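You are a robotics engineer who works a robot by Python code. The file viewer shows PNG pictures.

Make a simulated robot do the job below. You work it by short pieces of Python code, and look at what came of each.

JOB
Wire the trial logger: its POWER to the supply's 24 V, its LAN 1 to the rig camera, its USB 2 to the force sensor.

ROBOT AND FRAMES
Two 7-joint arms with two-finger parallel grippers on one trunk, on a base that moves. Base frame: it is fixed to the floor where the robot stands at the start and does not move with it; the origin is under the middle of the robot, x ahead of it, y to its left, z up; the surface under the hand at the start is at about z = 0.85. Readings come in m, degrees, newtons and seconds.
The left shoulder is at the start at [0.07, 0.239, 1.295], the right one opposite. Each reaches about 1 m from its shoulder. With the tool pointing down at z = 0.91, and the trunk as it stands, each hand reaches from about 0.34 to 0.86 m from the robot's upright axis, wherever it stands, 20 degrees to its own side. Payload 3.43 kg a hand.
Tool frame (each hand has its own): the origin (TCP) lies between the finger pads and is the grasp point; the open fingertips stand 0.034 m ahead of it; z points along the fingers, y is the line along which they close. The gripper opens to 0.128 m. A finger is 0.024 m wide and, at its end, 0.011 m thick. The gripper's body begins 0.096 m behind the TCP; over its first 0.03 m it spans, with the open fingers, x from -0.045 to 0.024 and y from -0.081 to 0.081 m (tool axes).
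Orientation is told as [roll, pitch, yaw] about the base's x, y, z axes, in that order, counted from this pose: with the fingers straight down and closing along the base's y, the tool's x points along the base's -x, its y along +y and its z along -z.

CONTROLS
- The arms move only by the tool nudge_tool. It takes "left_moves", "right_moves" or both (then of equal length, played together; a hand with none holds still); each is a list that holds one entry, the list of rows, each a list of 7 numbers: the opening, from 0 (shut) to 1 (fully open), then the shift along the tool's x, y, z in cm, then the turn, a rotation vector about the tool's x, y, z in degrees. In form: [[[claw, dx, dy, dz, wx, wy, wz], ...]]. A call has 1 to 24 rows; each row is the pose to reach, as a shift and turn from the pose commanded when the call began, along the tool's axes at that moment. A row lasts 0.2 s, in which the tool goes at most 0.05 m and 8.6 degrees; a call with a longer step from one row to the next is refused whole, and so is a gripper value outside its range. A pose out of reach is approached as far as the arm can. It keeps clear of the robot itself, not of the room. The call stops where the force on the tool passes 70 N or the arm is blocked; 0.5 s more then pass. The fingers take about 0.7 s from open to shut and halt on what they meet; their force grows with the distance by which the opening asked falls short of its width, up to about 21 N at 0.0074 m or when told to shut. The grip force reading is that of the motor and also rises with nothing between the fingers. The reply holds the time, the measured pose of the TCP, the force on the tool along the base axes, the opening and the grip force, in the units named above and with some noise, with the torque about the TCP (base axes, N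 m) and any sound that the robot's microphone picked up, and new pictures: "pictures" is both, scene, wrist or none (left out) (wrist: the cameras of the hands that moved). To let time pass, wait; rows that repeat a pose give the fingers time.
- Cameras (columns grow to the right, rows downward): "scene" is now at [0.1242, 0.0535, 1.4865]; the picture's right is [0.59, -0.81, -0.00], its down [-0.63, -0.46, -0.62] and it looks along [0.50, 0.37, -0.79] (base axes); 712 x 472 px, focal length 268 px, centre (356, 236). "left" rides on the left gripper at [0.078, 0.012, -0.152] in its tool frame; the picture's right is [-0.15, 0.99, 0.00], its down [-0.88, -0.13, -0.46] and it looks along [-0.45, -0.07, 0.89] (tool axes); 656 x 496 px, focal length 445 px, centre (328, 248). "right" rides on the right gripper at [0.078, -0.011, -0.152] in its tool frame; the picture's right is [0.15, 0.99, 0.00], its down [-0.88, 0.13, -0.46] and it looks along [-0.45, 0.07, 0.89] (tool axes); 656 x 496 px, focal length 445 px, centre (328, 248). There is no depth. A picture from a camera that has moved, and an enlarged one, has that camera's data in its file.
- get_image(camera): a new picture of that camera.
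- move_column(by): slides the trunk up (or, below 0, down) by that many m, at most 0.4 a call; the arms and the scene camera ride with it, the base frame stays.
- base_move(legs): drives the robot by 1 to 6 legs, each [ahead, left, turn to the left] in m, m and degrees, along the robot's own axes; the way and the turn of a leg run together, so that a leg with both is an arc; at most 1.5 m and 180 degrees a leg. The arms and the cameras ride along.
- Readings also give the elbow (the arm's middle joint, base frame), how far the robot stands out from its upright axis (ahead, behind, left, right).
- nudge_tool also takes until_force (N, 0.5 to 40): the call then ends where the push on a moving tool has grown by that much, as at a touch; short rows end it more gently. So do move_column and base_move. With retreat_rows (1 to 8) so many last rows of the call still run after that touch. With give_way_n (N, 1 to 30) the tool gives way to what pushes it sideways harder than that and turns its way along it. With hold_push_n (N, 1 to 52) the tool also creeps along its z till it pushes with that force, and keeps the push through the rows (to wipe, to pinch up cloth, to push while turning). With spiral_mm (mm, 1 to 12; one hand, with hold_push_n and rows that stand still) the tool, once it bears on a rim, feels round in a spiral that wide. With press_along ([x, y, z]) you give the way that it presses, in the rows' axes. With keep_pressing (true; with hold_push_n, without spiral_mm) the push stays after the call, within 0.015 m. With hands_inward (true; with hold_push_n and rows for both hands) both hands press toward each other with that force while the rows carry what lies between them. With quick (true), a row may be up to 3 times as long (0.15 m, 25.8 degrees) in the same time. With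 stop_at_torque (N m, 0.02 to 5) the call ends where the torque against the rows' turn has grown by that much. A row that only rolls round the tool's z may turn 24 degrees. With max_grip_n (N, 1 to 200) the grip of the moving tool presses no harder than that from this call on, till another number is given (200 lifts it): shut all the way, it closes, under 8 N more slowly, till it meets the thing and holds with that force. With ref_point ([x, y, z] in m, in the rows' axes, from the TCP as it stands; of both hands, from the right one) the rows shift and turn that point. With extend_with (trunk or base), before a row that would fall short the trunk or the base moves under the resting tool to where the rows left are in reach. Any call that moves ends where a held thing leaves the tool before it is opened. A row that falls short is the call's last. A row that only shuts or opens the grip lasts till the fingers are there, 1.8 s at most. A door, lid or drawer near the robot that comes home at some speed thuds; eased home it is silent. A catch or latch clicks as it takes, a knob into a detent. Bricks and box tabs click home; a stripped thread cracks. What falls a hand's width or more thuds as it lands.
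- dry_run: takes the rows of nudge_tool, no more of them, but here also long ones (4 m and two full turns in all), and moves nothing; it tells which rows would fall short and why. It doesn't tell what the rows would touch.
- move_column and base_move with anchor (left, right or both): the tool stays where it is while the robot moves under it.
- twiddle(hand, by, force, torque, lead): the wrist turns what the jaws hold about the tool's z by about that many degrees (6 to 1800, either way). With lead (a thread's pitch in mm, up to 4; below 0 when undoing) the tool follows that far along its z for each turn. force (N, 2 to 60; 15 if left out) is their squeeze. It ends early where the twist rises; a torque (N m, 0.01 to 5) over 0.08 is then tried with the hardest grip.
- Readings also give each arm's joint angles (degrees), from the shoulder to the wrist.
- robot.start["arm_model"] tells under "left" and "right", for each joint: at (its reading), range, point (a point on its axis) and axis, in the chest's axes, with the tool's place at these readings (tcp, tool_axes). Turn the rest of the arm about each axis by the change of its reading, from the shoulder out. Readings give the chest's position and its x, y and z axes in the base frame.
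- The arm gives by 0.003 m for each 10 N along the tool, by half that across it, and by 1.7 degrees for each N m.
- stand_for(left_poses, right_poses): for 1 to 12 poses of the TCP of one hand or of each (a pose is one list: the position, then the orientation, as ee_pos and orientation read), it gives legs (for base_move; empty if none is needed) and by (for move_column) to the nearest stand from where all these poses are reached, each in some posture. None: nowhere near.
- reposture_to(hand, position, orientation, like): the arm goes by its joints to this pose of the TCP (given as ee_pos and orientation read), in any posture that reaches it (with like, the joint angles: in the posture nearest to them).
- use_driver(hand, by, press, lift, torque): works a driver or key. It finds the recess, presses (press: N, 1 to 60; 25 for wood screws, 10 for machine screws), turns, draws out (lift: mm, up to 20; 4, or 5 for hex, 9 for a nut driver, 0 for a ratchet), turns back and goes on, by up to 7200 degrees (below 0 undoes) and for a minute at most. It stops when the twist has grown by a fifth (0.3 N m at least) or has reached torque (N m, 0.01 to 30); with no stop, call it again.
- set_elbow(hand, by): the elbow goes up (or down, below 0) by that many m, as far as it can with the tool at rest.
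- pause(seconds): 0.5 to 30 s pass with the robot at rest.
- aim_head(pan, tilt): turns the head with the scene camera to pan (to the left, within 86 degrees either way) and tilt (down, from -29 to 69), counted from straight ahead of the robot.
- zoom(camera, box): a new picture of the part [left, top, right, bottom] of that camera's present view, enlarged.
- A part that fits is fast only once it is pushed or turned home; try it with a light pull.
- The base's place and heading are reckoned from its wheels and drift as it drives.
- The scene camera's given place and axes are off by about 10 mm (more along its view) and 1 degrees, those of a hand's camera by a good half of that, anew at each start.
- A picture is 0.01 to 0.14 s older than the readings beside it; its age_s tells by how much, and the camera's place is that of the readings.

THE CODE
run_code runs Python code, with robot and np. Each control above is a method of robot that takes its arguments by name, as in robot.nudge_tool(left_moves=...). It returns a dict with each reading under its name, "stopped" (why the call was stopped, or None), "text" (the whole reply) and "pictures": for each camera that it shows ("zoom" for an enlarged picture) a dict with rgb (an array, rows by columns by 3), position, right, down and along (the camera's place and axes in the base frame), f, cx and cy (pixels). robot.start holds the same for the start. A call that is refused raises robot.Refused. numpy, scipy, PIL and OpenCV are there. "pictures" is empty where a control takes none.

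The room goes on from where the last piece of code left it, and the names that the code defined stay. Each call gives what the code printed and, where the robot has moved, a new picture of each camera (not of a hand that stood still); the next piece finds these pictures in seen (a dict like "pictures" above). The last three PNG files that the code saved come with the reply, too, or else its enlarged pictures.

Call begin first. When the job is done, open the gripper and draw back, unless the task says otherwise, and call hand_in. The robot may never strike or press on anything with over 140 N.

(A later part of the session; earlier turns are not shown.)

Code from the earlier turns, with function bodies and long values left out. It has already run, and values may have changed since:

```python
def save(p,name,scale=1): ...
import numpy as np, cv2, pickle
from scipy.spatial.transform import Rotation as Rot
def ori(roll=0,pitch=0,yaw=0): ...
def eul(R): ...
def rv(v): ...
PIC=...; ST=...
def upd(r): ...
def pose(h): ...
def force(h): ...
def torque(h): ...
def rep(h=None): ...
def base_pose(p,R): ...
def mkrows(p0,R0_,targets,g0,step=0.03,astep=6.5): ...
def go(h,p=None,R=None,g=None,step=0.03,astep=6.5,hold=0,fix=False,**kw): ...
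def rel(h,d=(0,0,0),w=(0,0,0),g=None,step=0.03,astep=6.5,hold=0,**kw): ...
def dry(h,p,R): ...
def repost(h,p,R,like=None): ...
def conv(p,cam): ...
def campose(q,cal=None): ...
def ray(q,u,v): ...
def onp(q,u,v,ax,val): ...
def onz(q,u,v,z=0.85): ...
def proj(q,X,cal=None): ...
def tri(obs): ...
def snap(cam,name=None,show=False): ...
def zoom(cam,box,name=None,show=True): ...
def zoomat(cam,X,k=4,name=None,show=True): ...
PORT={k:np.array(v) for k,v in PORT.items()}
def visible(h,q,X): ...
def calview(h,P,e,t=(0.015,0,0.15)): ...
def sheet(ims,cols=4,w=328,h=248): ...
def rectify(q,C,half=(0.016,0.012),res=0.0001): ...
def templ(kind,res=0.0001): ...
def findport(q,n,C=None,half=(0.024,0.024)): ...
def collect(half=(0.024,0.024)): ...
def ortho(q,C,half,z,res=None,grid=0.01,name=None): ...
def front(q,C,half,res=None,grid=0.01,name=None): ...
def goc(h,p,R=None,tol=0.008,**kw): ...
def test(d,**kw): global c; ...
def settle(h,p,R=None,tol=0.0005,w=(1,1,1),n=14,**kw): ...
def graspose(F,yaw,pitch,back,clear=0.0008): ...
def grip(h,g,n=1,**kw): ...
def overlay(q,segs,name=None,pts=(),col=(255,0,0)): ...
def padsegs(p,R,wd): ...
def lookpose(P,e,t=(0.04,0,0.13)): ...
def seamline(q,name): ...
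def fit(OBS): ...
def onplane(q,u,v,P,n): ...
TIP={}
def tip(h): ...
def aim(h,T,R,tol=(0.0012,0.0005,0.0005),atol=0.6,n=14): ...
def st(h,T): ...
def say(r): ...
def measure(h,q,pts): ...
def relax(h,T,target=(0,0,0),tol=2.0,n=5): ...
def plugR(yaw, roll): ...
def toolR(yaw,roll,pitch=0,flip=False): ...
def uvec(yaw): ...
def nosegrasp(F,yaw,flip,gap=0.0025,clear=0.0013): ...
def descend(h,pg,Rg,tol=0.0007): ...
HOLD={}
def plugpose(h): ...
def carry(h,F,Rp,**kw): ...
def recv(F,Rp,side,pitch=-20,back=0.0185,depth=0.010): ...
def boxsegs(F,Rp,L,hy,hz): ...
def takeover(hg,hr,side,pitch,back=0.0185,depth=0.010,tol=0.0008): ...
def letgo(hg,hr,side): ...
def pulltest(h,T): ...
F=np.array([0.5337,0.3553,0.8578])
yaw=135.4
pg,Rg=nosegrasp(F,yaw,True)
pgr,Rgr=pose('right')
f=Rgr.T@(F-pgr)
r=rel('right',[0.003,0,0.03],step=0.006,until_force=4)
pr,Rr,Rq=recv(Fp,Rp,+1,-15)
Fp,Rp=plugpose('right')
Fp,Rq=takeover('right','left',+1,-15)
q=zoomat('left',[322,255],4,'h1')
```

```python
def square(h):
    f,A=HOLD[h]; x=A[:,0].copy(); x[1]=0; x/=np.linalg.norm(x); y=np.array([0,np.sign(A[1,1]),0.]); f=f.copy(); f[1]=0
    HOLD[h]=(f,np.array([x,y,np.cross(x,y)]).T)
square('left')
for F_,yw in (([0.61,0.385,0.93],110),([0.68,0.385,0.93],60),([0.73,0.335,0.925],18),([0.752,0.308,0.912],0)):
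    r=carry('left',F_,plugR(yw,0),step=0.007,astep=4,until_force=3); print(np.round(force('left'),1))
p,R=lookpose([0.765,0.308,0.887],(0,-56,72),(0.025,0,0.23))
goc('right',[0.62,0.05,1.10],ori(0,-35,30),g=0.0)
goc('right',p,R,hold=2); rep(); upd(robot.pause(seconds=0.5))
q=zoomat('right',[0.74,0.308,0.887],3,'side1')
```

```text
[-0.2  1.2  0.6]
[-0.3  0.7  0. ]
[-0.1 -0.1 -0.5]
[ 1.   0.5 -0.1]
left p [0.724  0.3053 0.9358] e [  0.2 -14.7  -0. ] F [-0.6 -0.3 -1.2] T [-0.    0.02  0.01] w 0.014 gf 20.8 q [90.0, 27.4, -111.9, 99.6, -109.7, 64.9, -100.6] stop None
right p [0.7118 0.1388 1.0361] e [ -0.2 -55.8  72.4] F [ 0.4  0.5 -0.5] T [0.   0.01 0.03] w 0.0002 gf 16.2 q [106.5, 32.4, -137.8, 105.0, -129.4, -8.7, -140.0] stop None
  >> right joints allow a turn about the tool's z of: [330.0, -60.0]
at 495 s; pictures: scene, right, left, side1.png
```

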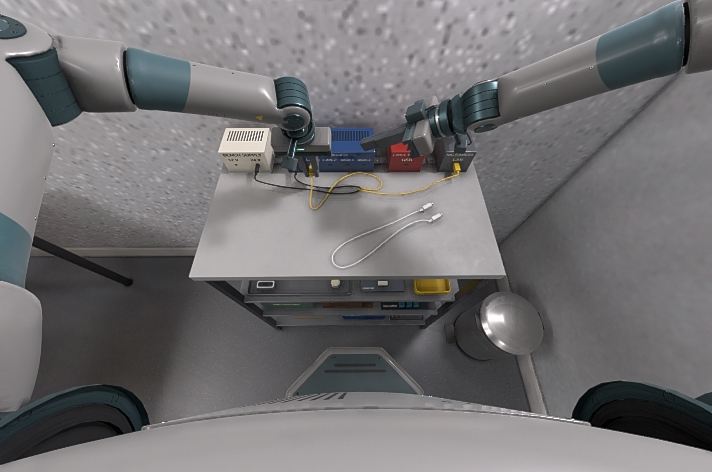

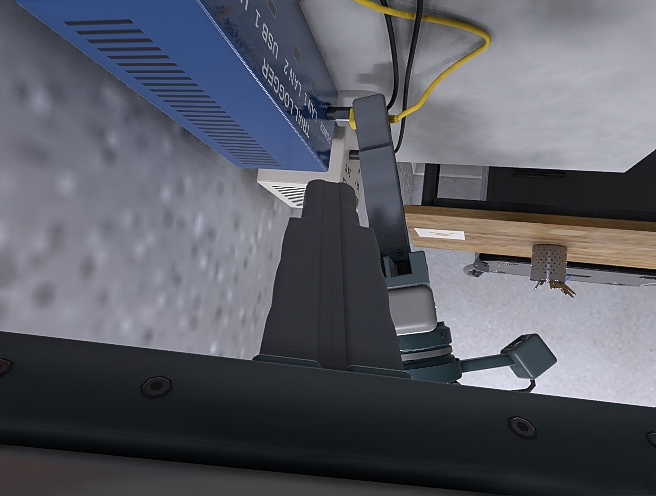

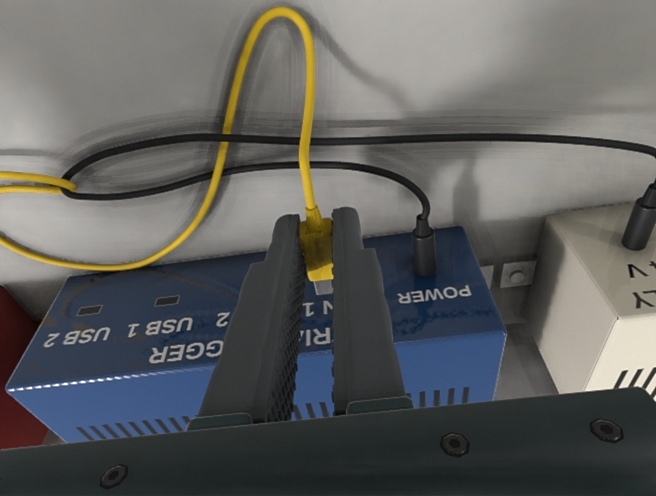

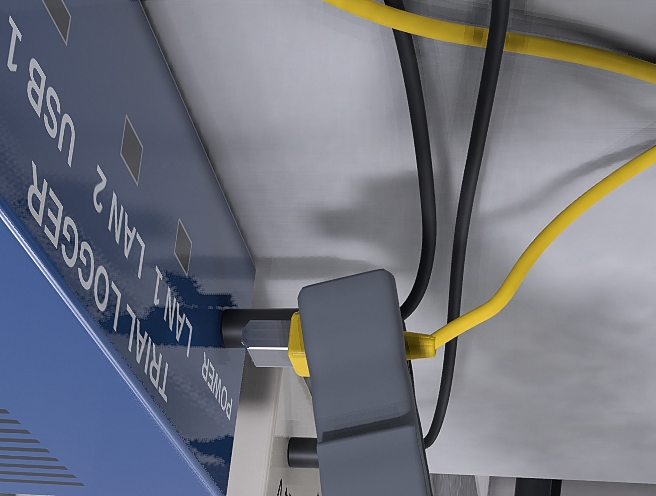

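```python
r=carry('left',[0.757,0.308,0.887],plugR(0,0),step=0.004,astep=4,until_force=3); upd(robot.pause(seconds=0.6)); rep('left')
Fp,Rp=plugpose('left'); TIP['left']=HOLD['left'][0]+0.013*HOLD['left'][1][:,0]
q=zoomat('right',[0.765,0.308,0.887],6,'side1',False); overlay(q,boxsegs(Fp+0.011*Rp[:,0],Rp,0.011,0.00585,0.004),'side1',[PORT['lan1']])
q=zoomat('left',[322,285],4,'own',False); overlay(q,boxsegs(Fp+0.011*Rp[:,0],Rp,0.011,0.00585,0.004),'own',[PORT['lan1']])
print(Fp,Rot.from_matrix(Rp).as_euler('xyz',degrees=True))
print(findport(PIC['side1'],'lan1',half=(0.014,0.012)),findport(PIC['own'],'lan1',half=(0.014,0.012)))
```

```text
left p [0.73   0.3098 0.9095] e [ -0.4 -14.6   0.1] F [ 0.3 -0.7  0.2] T [0.   0.04 0.  ] w 0.014 gf 21.0 q [87.4, 27.1, -112.4, 96.8, -111.2, 62.6, -101.9] stop None
[0.7554 0.3097 0.8872] [-0.3871 -0.0013 -0.0008]
(array([215.9802, 248.3404]), 0.4701443016529083, array([0.7814, 0.3093, 0.8863])) (array([351.9915, 346.8397]), 0.6213935017585754, array([0.7814, 0.3074, 0.8872]))
at 497 s; pictures: scene, left, side1.png, own.png
```

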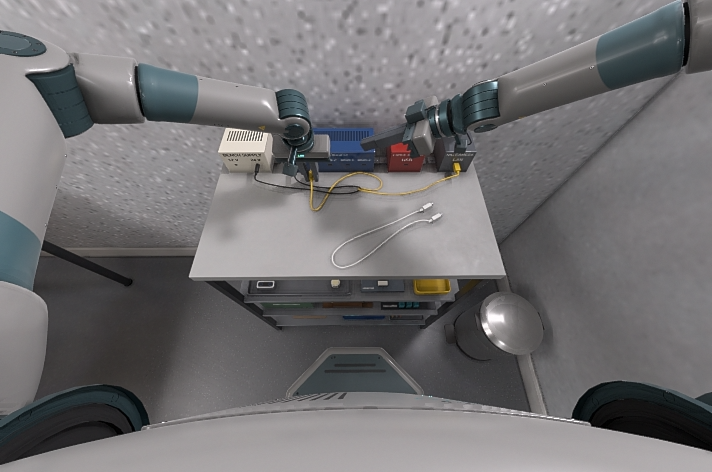

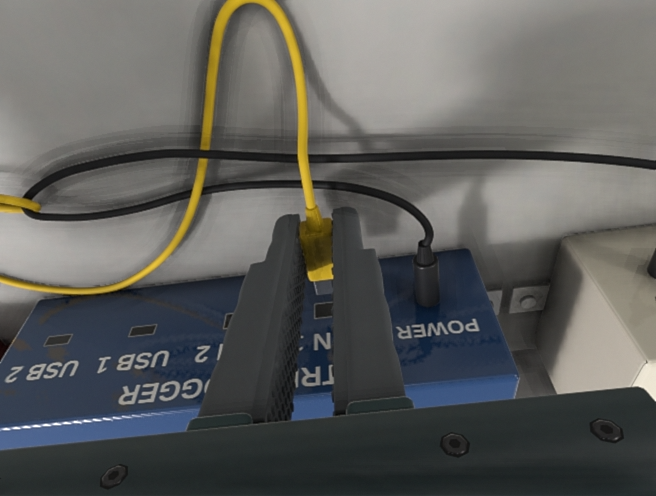

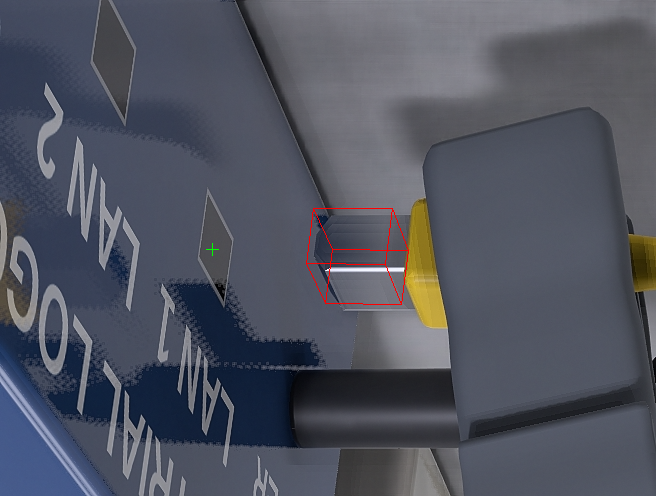

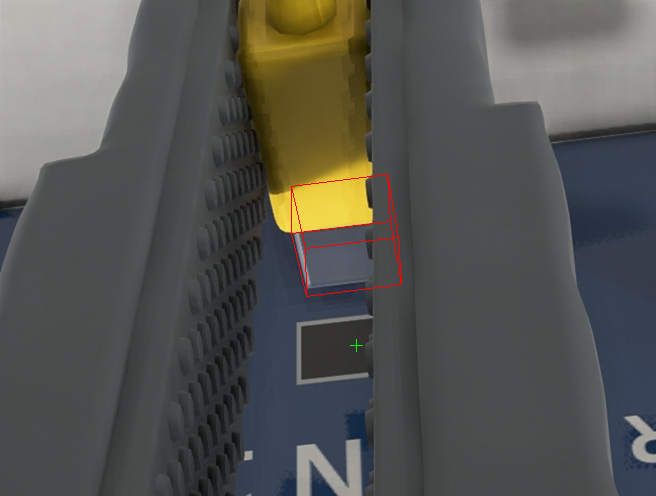

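```python
Pp,e1=tri([('side1',215.8,247),('own',352,346.8)]); print('port',Pp,e1)
A,e2=tri([('side1',326,270),('own',308,288)]); print(A,e2)
tp=A+[0.002,0.0057,-0.004]; p,R=pose('left'); print('tip',tp,'model',tip('left'))
TIP['left']=R.T@(tp-p); print(TIP['left'])
T=Pp.copy(); Rin=plugR(0,0)@HOLD['left'][1].T; print(eul(Rin))
aim('left',T-[0.004,0,0],Rin,tol=(0.0015,0.0007,0.0007)); st('left',T)
e=tip('left')-T
r=rel('left',[0.006-e[0],-0.5*e[1],-0.5*e[2]],step=0.001,until_force=5); say(r); st('left',T)
q=zoomat('right',[0.77,0.308,0.887],6,'side2',False); overlay(q,[],'side2',[tip('left'),T])
q=zoomat('left',[322,285],4,'own2',False); overlay(q,[],'own2',[tip('left'),T])
```

```text
port [0.7809 0.3074 0.8873] [array([-1.1,  1.3]), array([-0.5, -1.8])]
[0.7639 0.3044 0.8921] [array([-1.2,  1.2]), array([-0.5, -1.8])]
tip [0.7659 0.3101 0.8881] model [0.7684 0.3097 0.8872]
[-0.0293  0.0004  0.0298]
[  0.    -14.599   0.   ]
aim 7 [-0.4 -0.2 -0.7] [  0.3 -14.5  -0. ]
tip-port mm [-4.4 -0.2 -0.7] F [ 1.   0.3 -0.8] T [-0.01 -0.02  0.  ] e [  0.3 -14.5  -0. ] w 0.014
tip-port mm [ 3.7  0.1 -0.4] F [-3.6  3.4 -0.3] T [0.08 0.09 0.12] e [  0.2 -14.2   0.2] w 0.014
at 508 s; pictures: scene, left, side2.png, own2.png
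```

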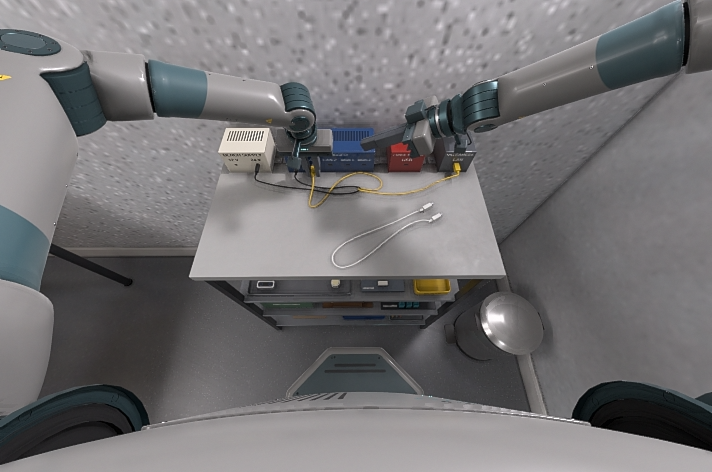

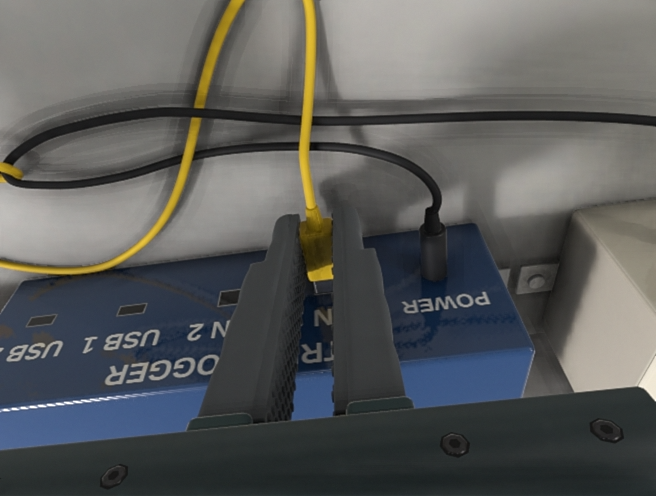

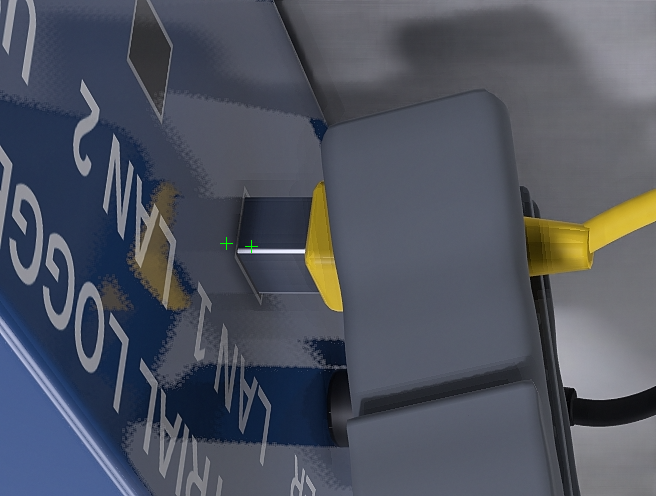

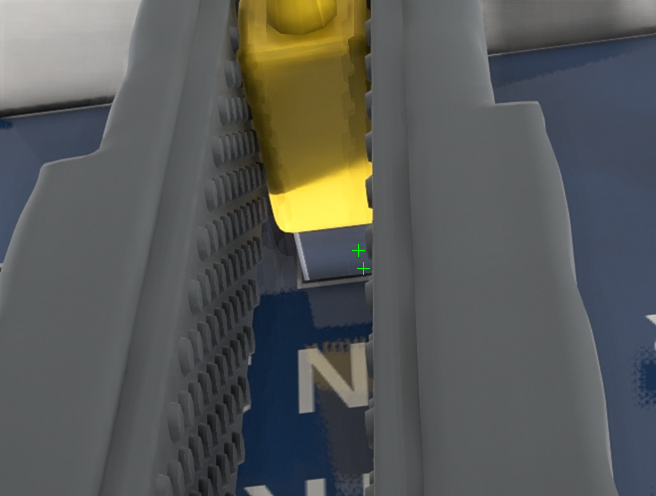

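```python
r=rel('left',[0.015,0.0005,0],step=0.001,until_force=16); say(r); st('left',T)
q=zoomat('right',[0.77,0.308,0.887],6,'side2',False); overlay(q,[],'side2',[tip('left'),T])
```

```text
>> heard: snap
tip-port mm [14.4  0.1 -0.4] F [-14.6   4.   -0.1] T [0.1  0.28 0.09] e [  0.4 -13.7   0.2] w 0.014
at 512 s; pictures: scene, left, side2.png
```

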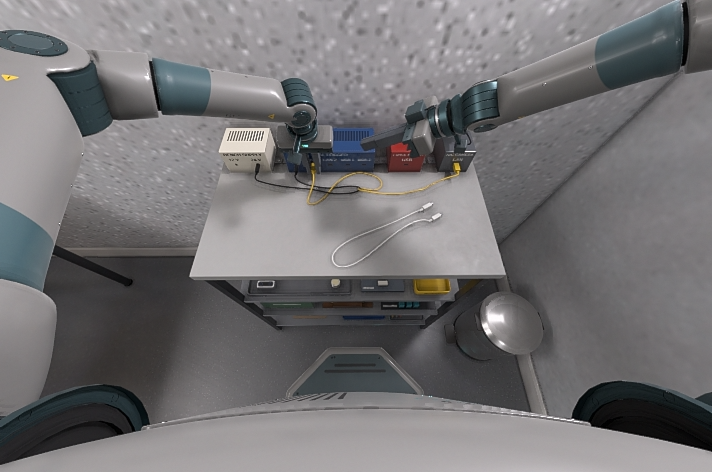

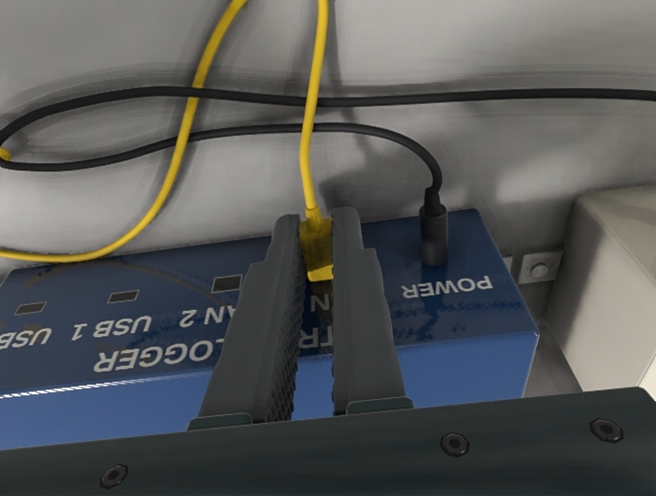

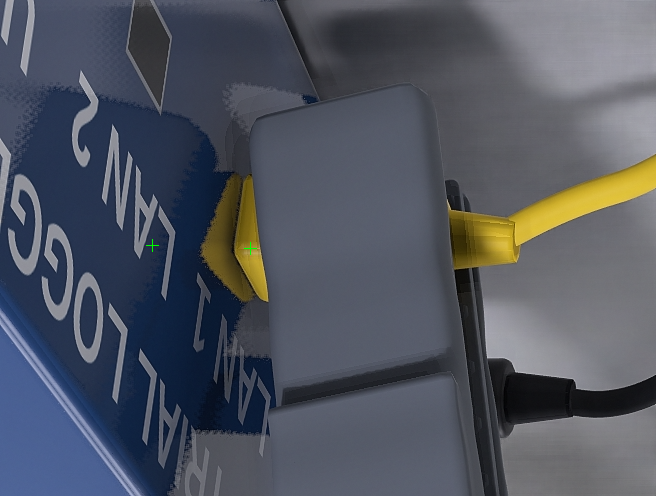

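```python
pulltest('left',T); relax('left',T)
grip('left',0.21,2)
r=rel('left',-0.035*pose('left')[1][:,2],step=0.006,until_force=3); say(r); rep('left')
q=zoomat('right',[0.77,0.308,0.887],6,'side2')
goc('left',[0.68,0.35,1.03],ori(0,-15,0))
goc('left',[0.56,0.52,1.10],ori(0,-10,20))
goc('right',[0.62,0.05,1.10],ori(0,-35,30),g=1.0)
goc('right',[0.60,0.03,1.03],ori(0,5,-20),hold=2)
q=snap('right','top3'); ortho(q,[0.62,0.08],(0.16,0.2),0.853,res=0.0004,grid=0.05,name='o1')
q=zoomat('right',[0.635,-0.03,0.86],3,'wz',False); ortho(q,[0.635,-0.03],0.045,0.866,name='o2')
```

```text
tip-port mm [14.4  0.2 -0.3] F [-1.3  1.3 -3.6] T [0.06 0.17 0.  ] e [  0.2 -14.3   0.1] w 0.014
tip-port mm [14.5  0.2 -0.3] F [ 2.  -0.  -2.3] T [ 0.04  0.07 -0.01] e [  0.2 -14.4   0.1] w 0.014
tip-port mm [14.4  0.2 -0.2] F [ 7.7 -1.6 -4.6] T [-0.06 -0.06 -0.08] e [  0.1 -14.7  -0.1] w 0.014
tip-port mm [13.1  0.7 -0.5] F [2.3 0.4 0.2] T [ 0.01 -0.07  0.  ] e [  0.2 -14.6  -0. ] w 0.014
left p [0.7502 0.3083 0.9409] e [  0.2 -14.6  -0. ] F [-0.9 -0.2 -0.5] T [-0.01  0.   -0.01] w 0.027 gf 0.0 q [91.8, 26.1, -112.1, 94.9, -105.6, 64.1, -105.1] stop None
  >> left joints allow a turn about the tool's z of: [70.0, -320.0]
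at 536 s; pictures: scene, right, left, side2.png, o1.png, o2.png
```

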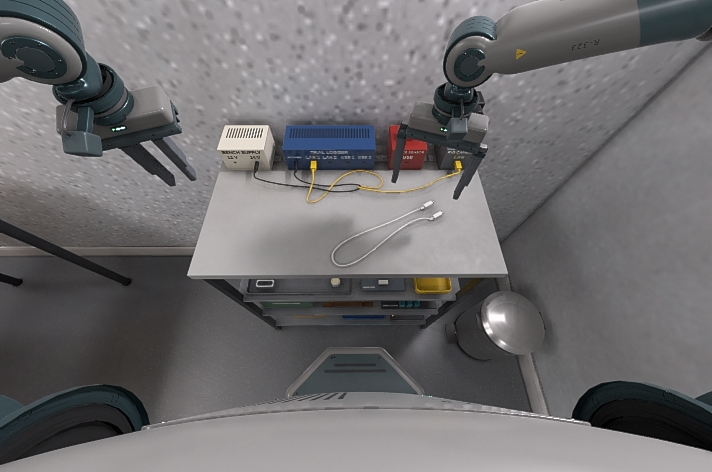

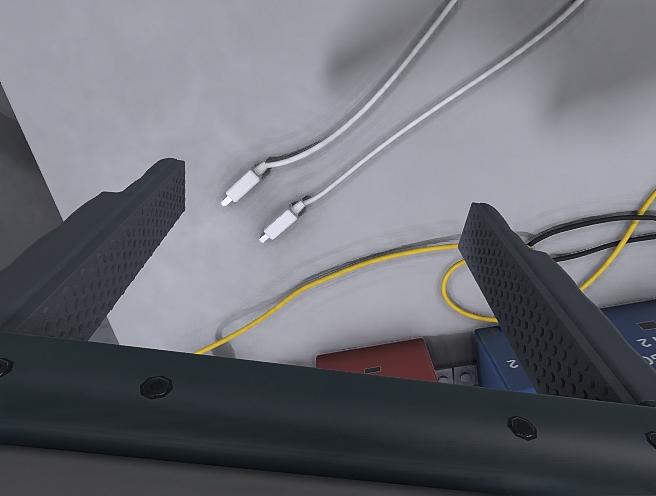

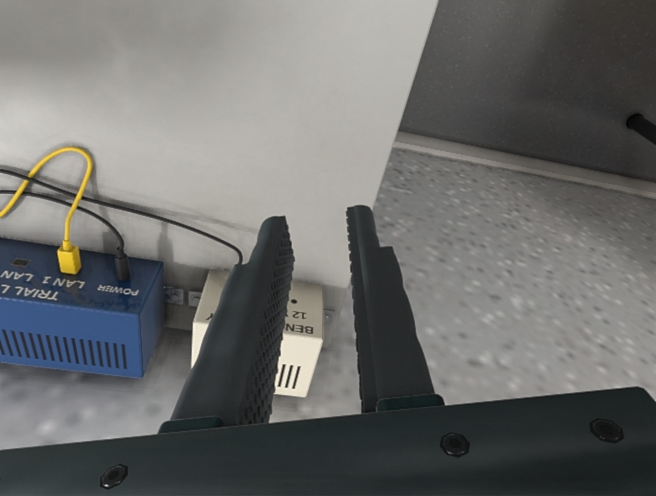

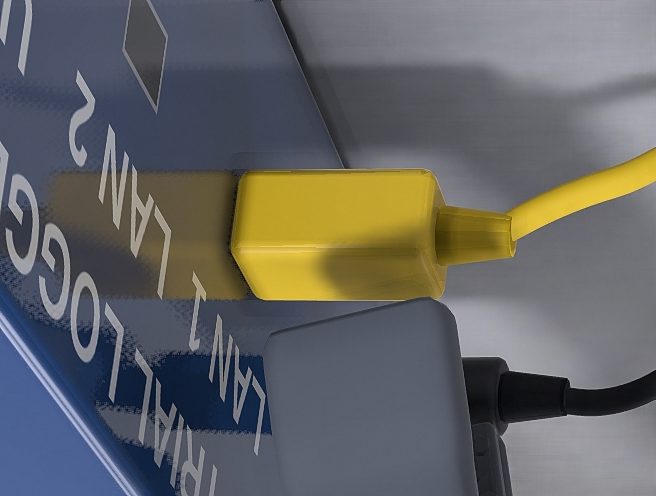

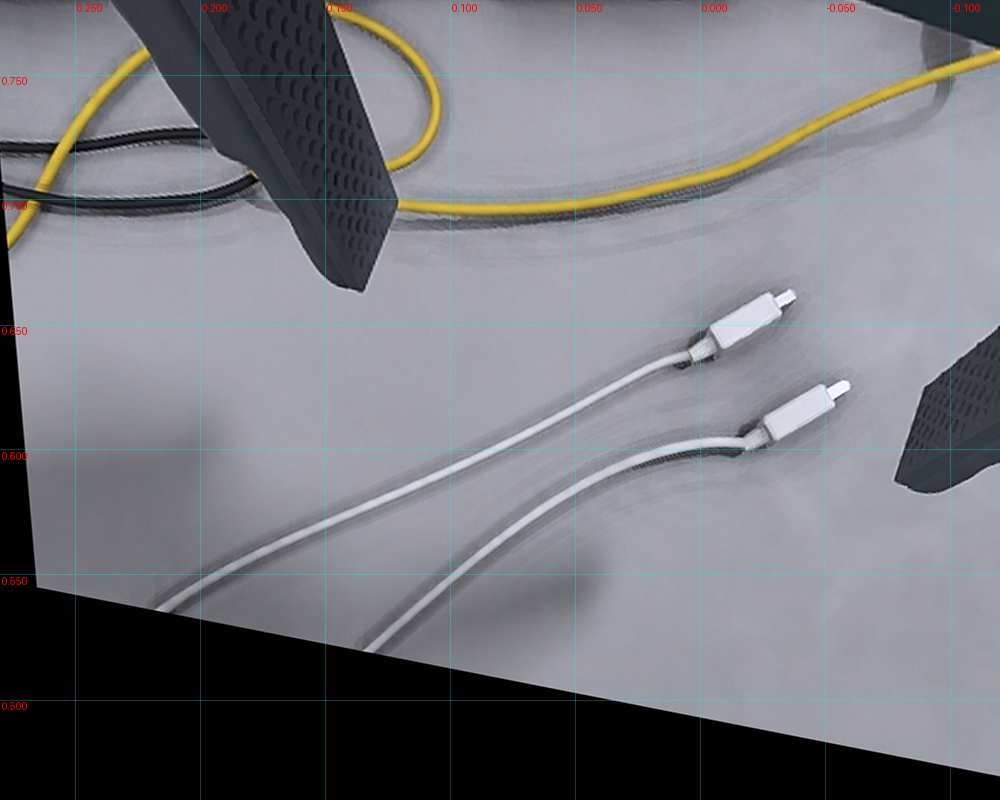

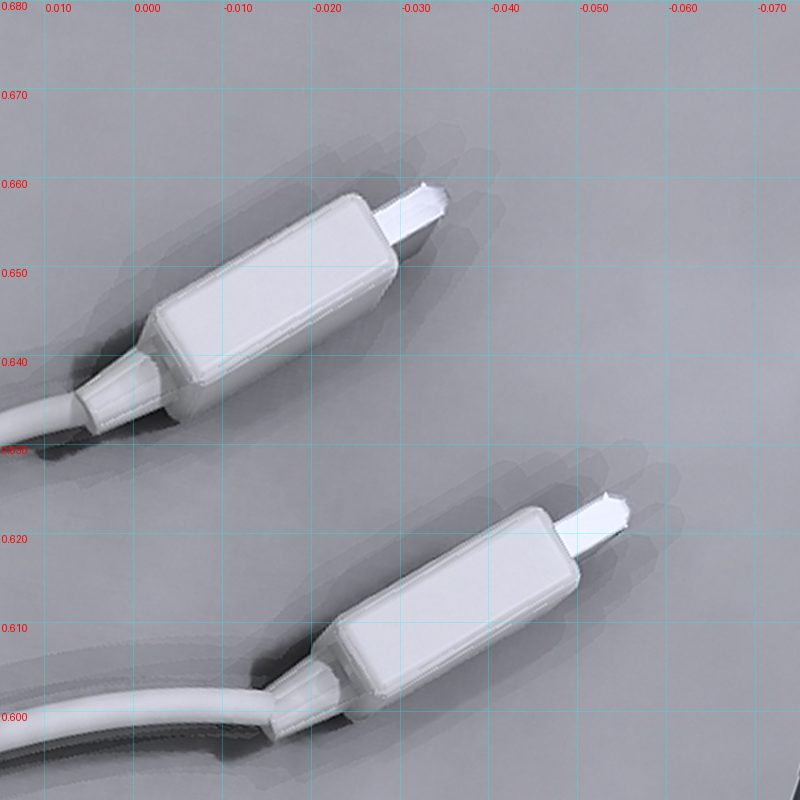

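```python
p,R=lookpose([0.765,0.308,0.887],(0,-56,72),(0.025,0,0.23))
goc('right',[0.62,0.05,1.10],ori(0,-35,30),g=0.0)
goc('right',p,R,hold=1)
ps=T+[0.0144-0.001,0.0002,-0.0003]-Rin@TIP['left']; print(ps)
goc('left',[0.68,0.35,1.03],ori(0,-15,0),g=0.23)
goc('left',ps-0.04*Rin[:,2],Rin,hold=1)
r=go('left',ps-0.003*Rin[:,2],Rin,step=0.005,until_force=3); say(r); assert not r['stopped']
print(settle('left',ps,tol=0.0008,n=8))
q=zoomat('right',[0.77,0.308,0.887],6,'chk0')
grip('left',0.0); st('left',T)
r=rel('left',[0.005,0,0],step=0.001,until_force=14); say(r); st('left',T)
q=zoomat('right',[0.77,0.308,0.887],6,'chk1')
```

```text
[0.7585 0.3072 0.9084]
(1, array([-0.1, -0.4,  0.1]))
tip-port mm [13.3 -0.3 -0.3] F [-0.1  0.3  0.4] T [0.01 0.02 0.  ] e [  0.2 -14.5  -0.2] w 0.0142
tip-port mm [13.5 -0.1 -0.4] F [-15.7   2.6   4. ] T [0.07 0.19 0.07] e [  0.4 -13.9  -0.1] w 0.0141
at 553 s; pictures: scene, right, left, chk0.png, chk1.png
```

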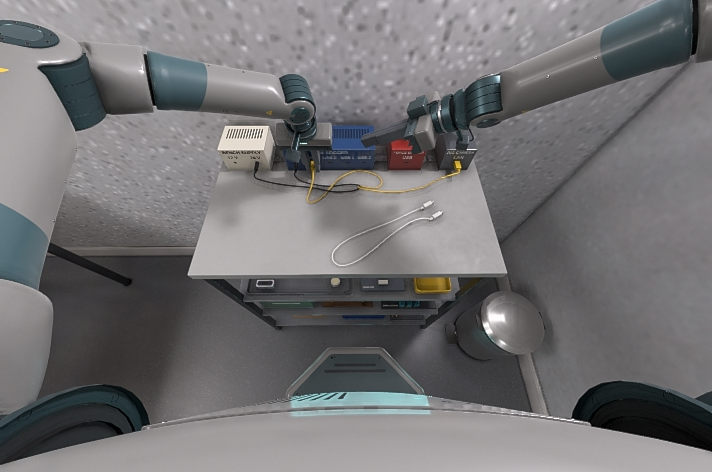

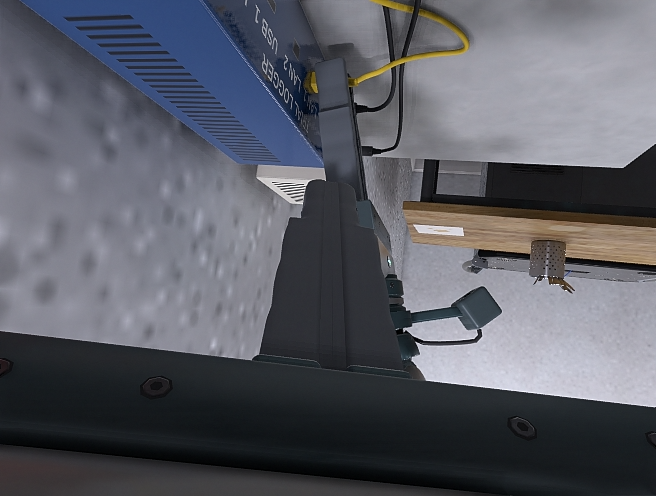

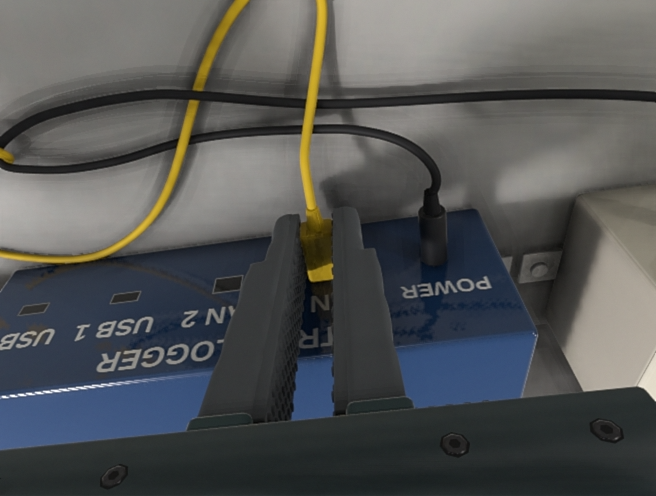

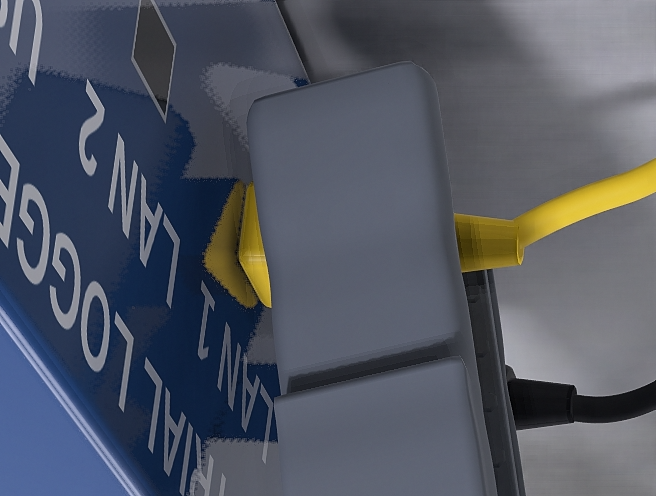

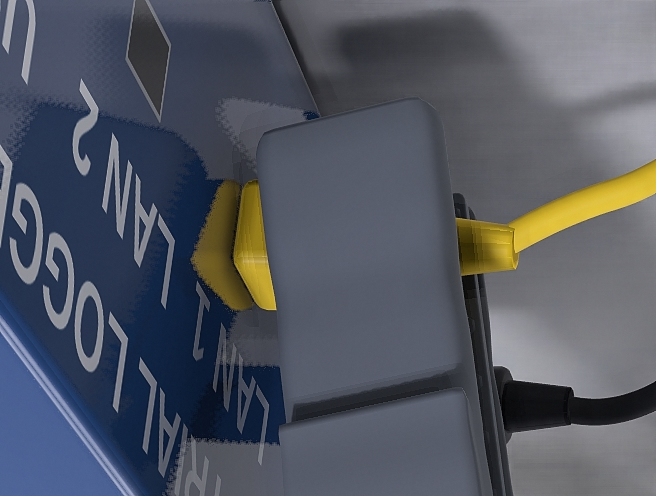

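```python
r=rel('left',[-0.004,0.0003,0.0008],step=0.001); say(r); st('left',T)
r=rel('left',[0,0,0],hold=6,hold_push_n=3,press_along=[-1,0,0]); say(r); print(force('left')); st('left',T)
```

```text
tip-port mm [13.4 -0.  -0.3] F [-3.6 -0.7  0.3] T [-0.04  0.13 -0.03] e [  0.2 -14.1  -0.2] w 0.0141
[ 2.8794 -2.7512  0.2   ]
tip-port mm [13.4 -0.2 -0.3] F [ 2.9 -3.   0.2] T [-0.04  0.05 -0.05] e [ -0.  -14.5  -0.4] w 0.0141
at 557 s; pictures: scene
```

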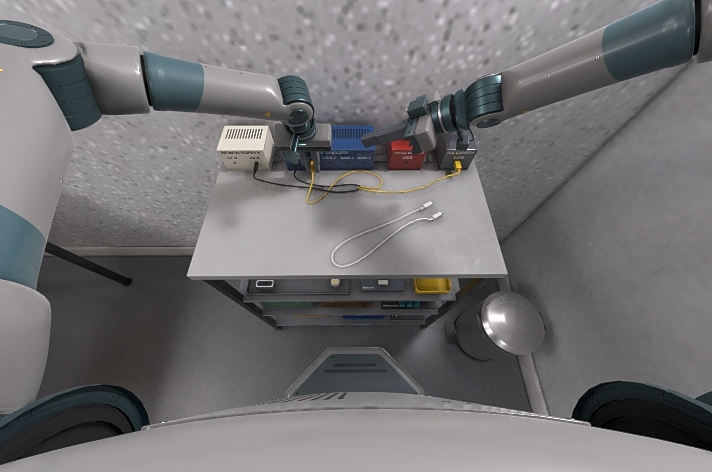

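```python
def finish(h,T,g=0.23):
    r=rel(h,[0,0,0],hold=5,hold_push_n=2,press_along=[1,0,0]); say(r); st(h,T)
    r=grip(h,g,2); say(r)
    r=rel(h,-0.035*pose(h)[1][:,2],step=0.006,until_force=3); say(r); assert not r['stopped']
finish('left',T)
q=zoomat('right',[0.77,0.308,0.887],6,'side2')
goc('left',[0.68,0.35,1.03],ori(0,-15,0))
goc('left',[0.58,0.42,1.08],ori(-20,-10,0),g=0.32)
goc('right',[0.62,0.05,1.10],ori(0,-25,10),g=0.2)
F=np.array([0.6545,-0.0276,0.858]); yaw=-58.8
pg,Rg=nosegrasp(F,yaw,False,gap=0.0015)
goc('right',pg+[-0.01,0,0.10],Rg)
goc('right',pg+[0,0,0.03],Rg,hold=2); rep('right')
q=zoomat('right',F,4,'w2z',False)
ortho(q,F[:2],0.03,0.866,name='o2')
```

```text
tip-port mm [13.3 -0.  -0.3] F [-2.4 -1.6  0.7] T [-0.02  0.15 -0.06] e [  0.1 -14.2  -0.2] w 0.0141
right p [ 0.6597 -0.0391  0.9146] e [  0.    0.  -58.4] F [-0.  -0.1 -0.3] T [-0.    0.03 -0.02] w 0.0258 gf 0.0 q [93.4, 38.2, -118.2, 102.3, -93.2, 63.9, -57.4] stop None
  >> right joints allow a turn about the tool's z of: [230.0, -110.0]
at 573 s; pictures: scene, right, left, side2.png, o2.png
```

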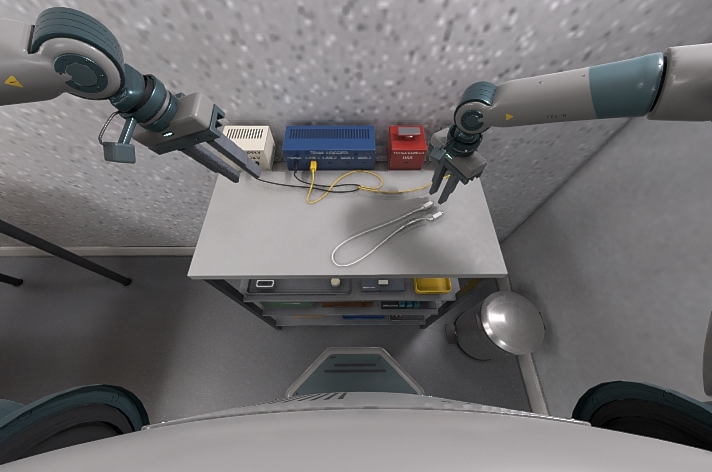

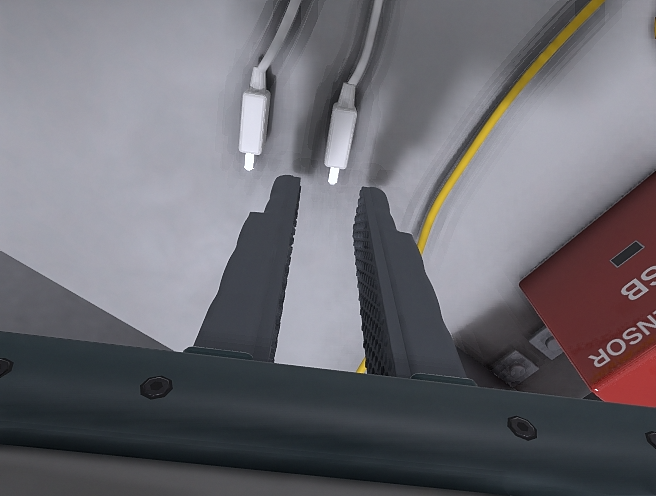

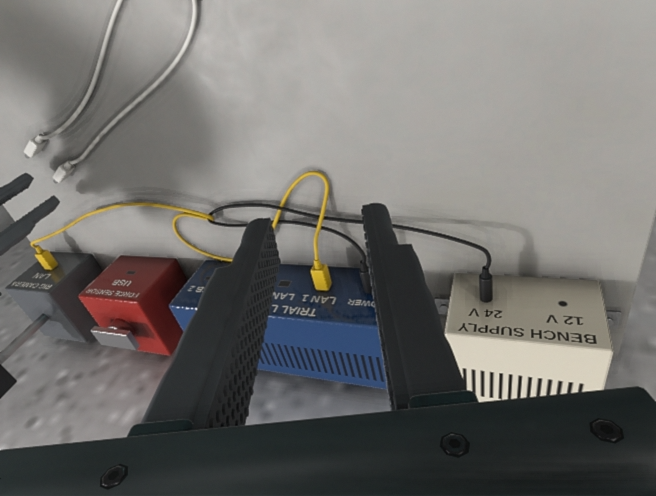

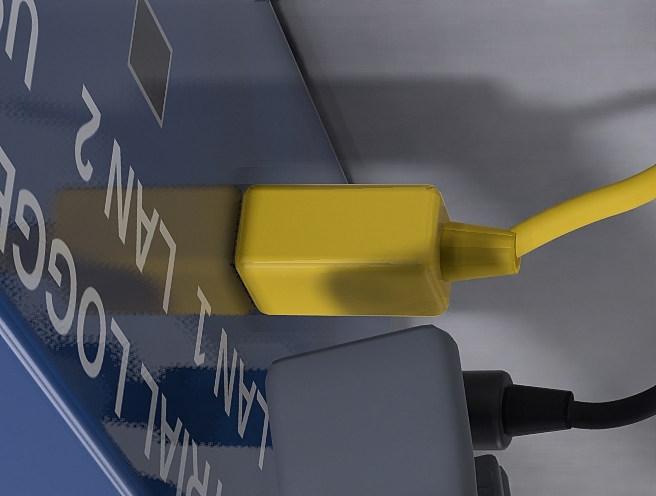

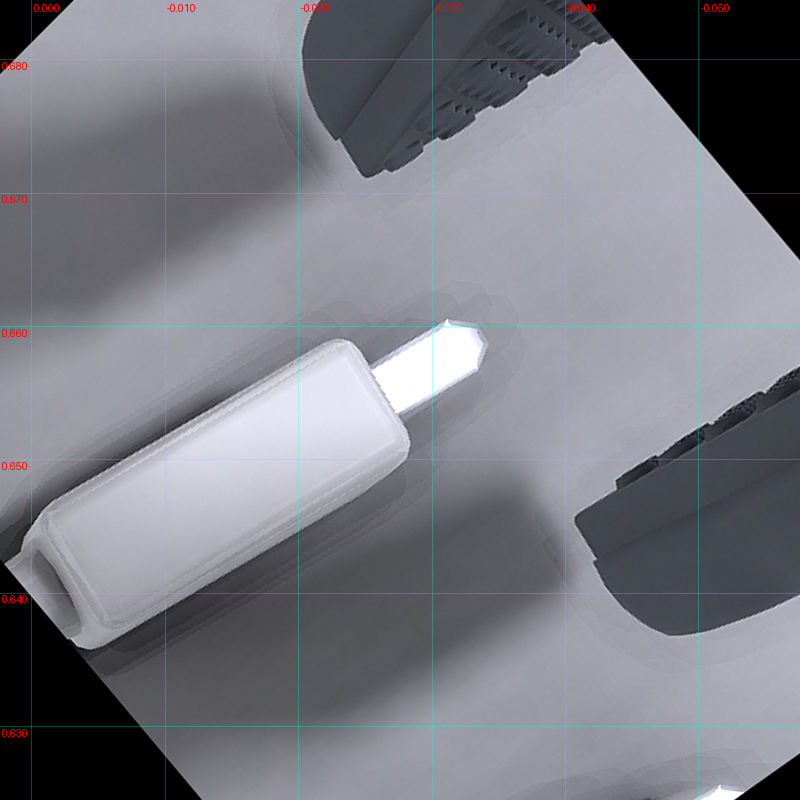

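```python
F=np.array([0.655,-0.0262,0.8585]); yaw=-58.8
pg,Rg=nosegrasp(F,yaw,False,gap=0.0015)
descend('right',pg,Rg,0.0006)
zoomat('right',F,4,'wa')
grip('right',0.0); upd(robot.pause(seconds=0.5)); rep('right')
pgr,Rgr=pose('right'); f=Rgr.T@(F-pgr); print(f); f[1]=0
zoomat('right',F,4,'wb')
HOLD['right']=(f,ori(0,0,0).T)
r=rel('right',[0,0.003,0.03],step=0.006,until_force=4); say(r); rep('right')
zoomat('right',plugpose('right')[0],4,'wc')
```

```text
descend 1 [-0.1 -0.4  0.1] [-0.4 -0.3 -1.1]
right p [ 0.662  -0.0378  0.885 ] e [ -0.2  -0.1 -59. ] F [ 0.1  0.4 -0.3] T [-0.    0.02 -0.02] w 0.0034 gf 20.9 q [90.3, 37.2, -118.6, 100.0, -95.1, 62.1, -57.1] stop None
[0.0136 0.0001 0.0265]
right p [ 0.6639 -0.0332  0.9146] e [ -0.2  -0.1 -59. ] F [-0.1 -0.6 -0.4] T [-0.01  0.    0.  ] w 0.0034 gf 20.9 q [92.8, 37.7, -117.3, 101.7, -93.2, 64.5, -56.9] stop None
  >> right joints allow a turn about the tool's z of: [230.0, -110.0]
at 579 s; pictures: scene, right, wa.png, wb.png, wc.png
```

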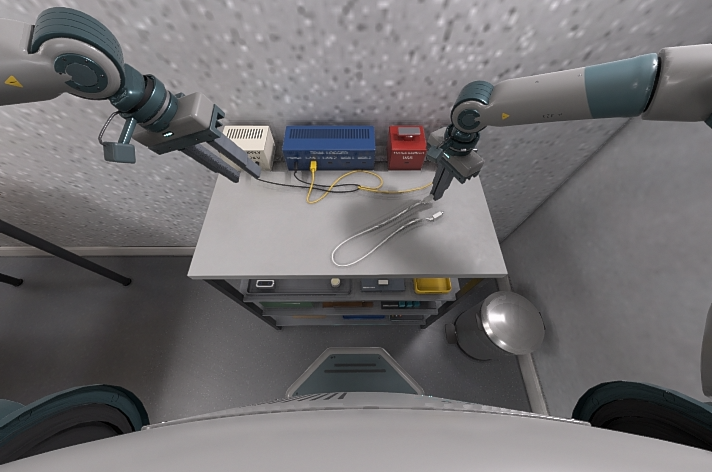

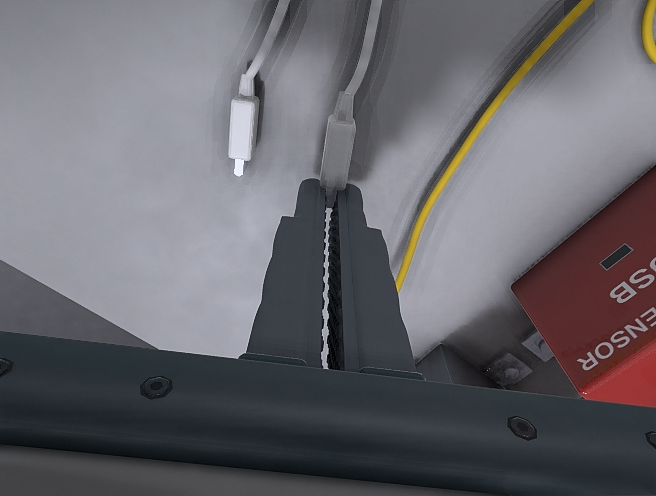

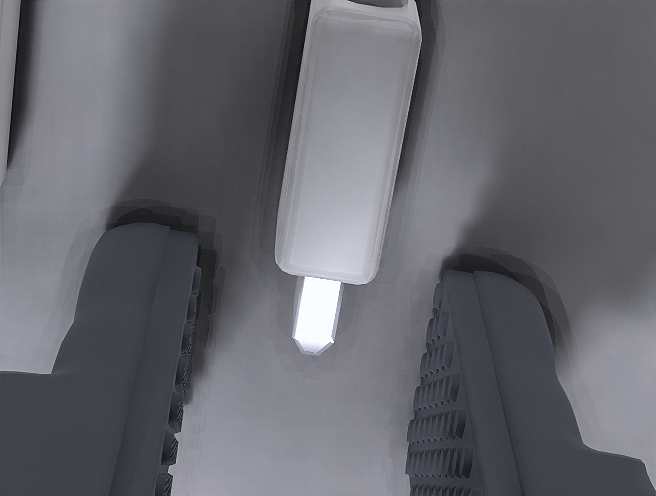

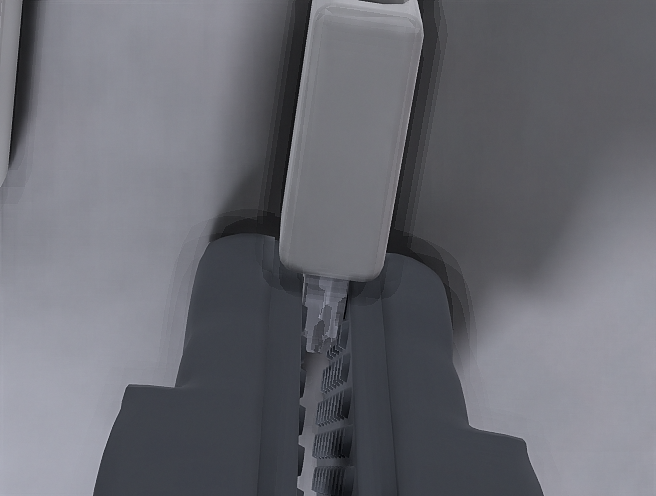

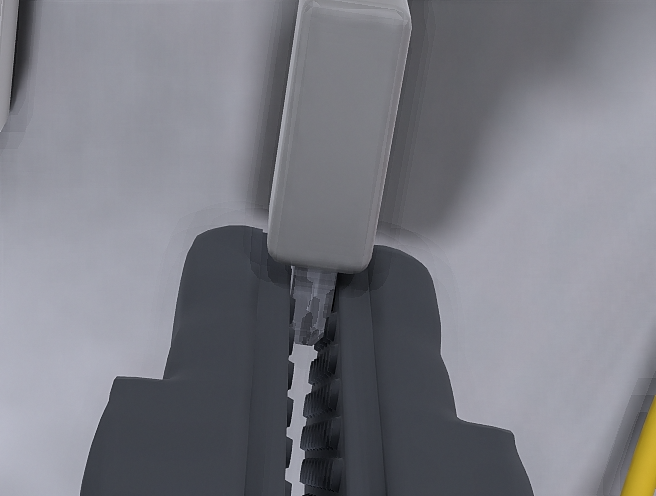

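```python
carry('right',[0.66,0.04,0.915],plugR(-35,15),step=0.01,astep=5)
carry('right',[0.655,0.12,0.925],plugR(0,45),step=0.01,astep=5,hold=1); rep('right')
Fp,Rp=plugpose('right'); pr,Rr,Rq=recv(Fp,Rp,-1,-15); print(pr,eul(Rr))
goc('left',pr-0.12*Rr[:,2],Rr,g=0.32)
goc('left',pr-0.04*Rr[:,2],Rr,step=0.01,hold=2); upd(robot.pause(seconds=0.5)); rep()
Fp,Rp=plugpose('right')
q=zoomat('left',Fp-0.012*Rp[:,0],4,'h1',False); overlay(q,boxsegs(Fp,Rp,0.0266,0.005,0.008),'h1',[Fp])
q=zoomat('scene',Fp,5,'h2')
```

```text
right p [0.6664 0.1028 0.9446] e [45.   0.1 -0. ] F [ 0.1 -0.9 -0.1] T [-0.05  0.01 -0.02] w 0.0034 gf 21.0 q [75.5, 43.0, -97.6, 98.6, -68.1, 39.7, -142.5] stop None
  >> right joints allow a turn about the tool's z of: [360.0, -30.0]
[0.6282 0.1376 0.942 ] [-45.974  -10.447   10.7251]
left p [0.6176 0.1647 0.9651] e [-46.  -10.6  10.9] F [-0.2  0.3  0.5] T [-0.01 -0.01 -0.04] w 0.0409 gf 0.0 q [73.5, 36.4, -97.6, 118.7, -129.7, 37.2, -78.0] stop None
right p [0.6662 0.1024 0.9428] e [45.   0.2 -0.1] F [0.2 0.7 0.2] T [-0.02 -0.03 -0.02] w 0.0034 gf 21.2 q [76.6, 43.0, -98.9, 98.9, -67.4, 39.1, -142.5] stop None
at 589 s; pictures: scene, right, left, h1.png, h2.png
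```

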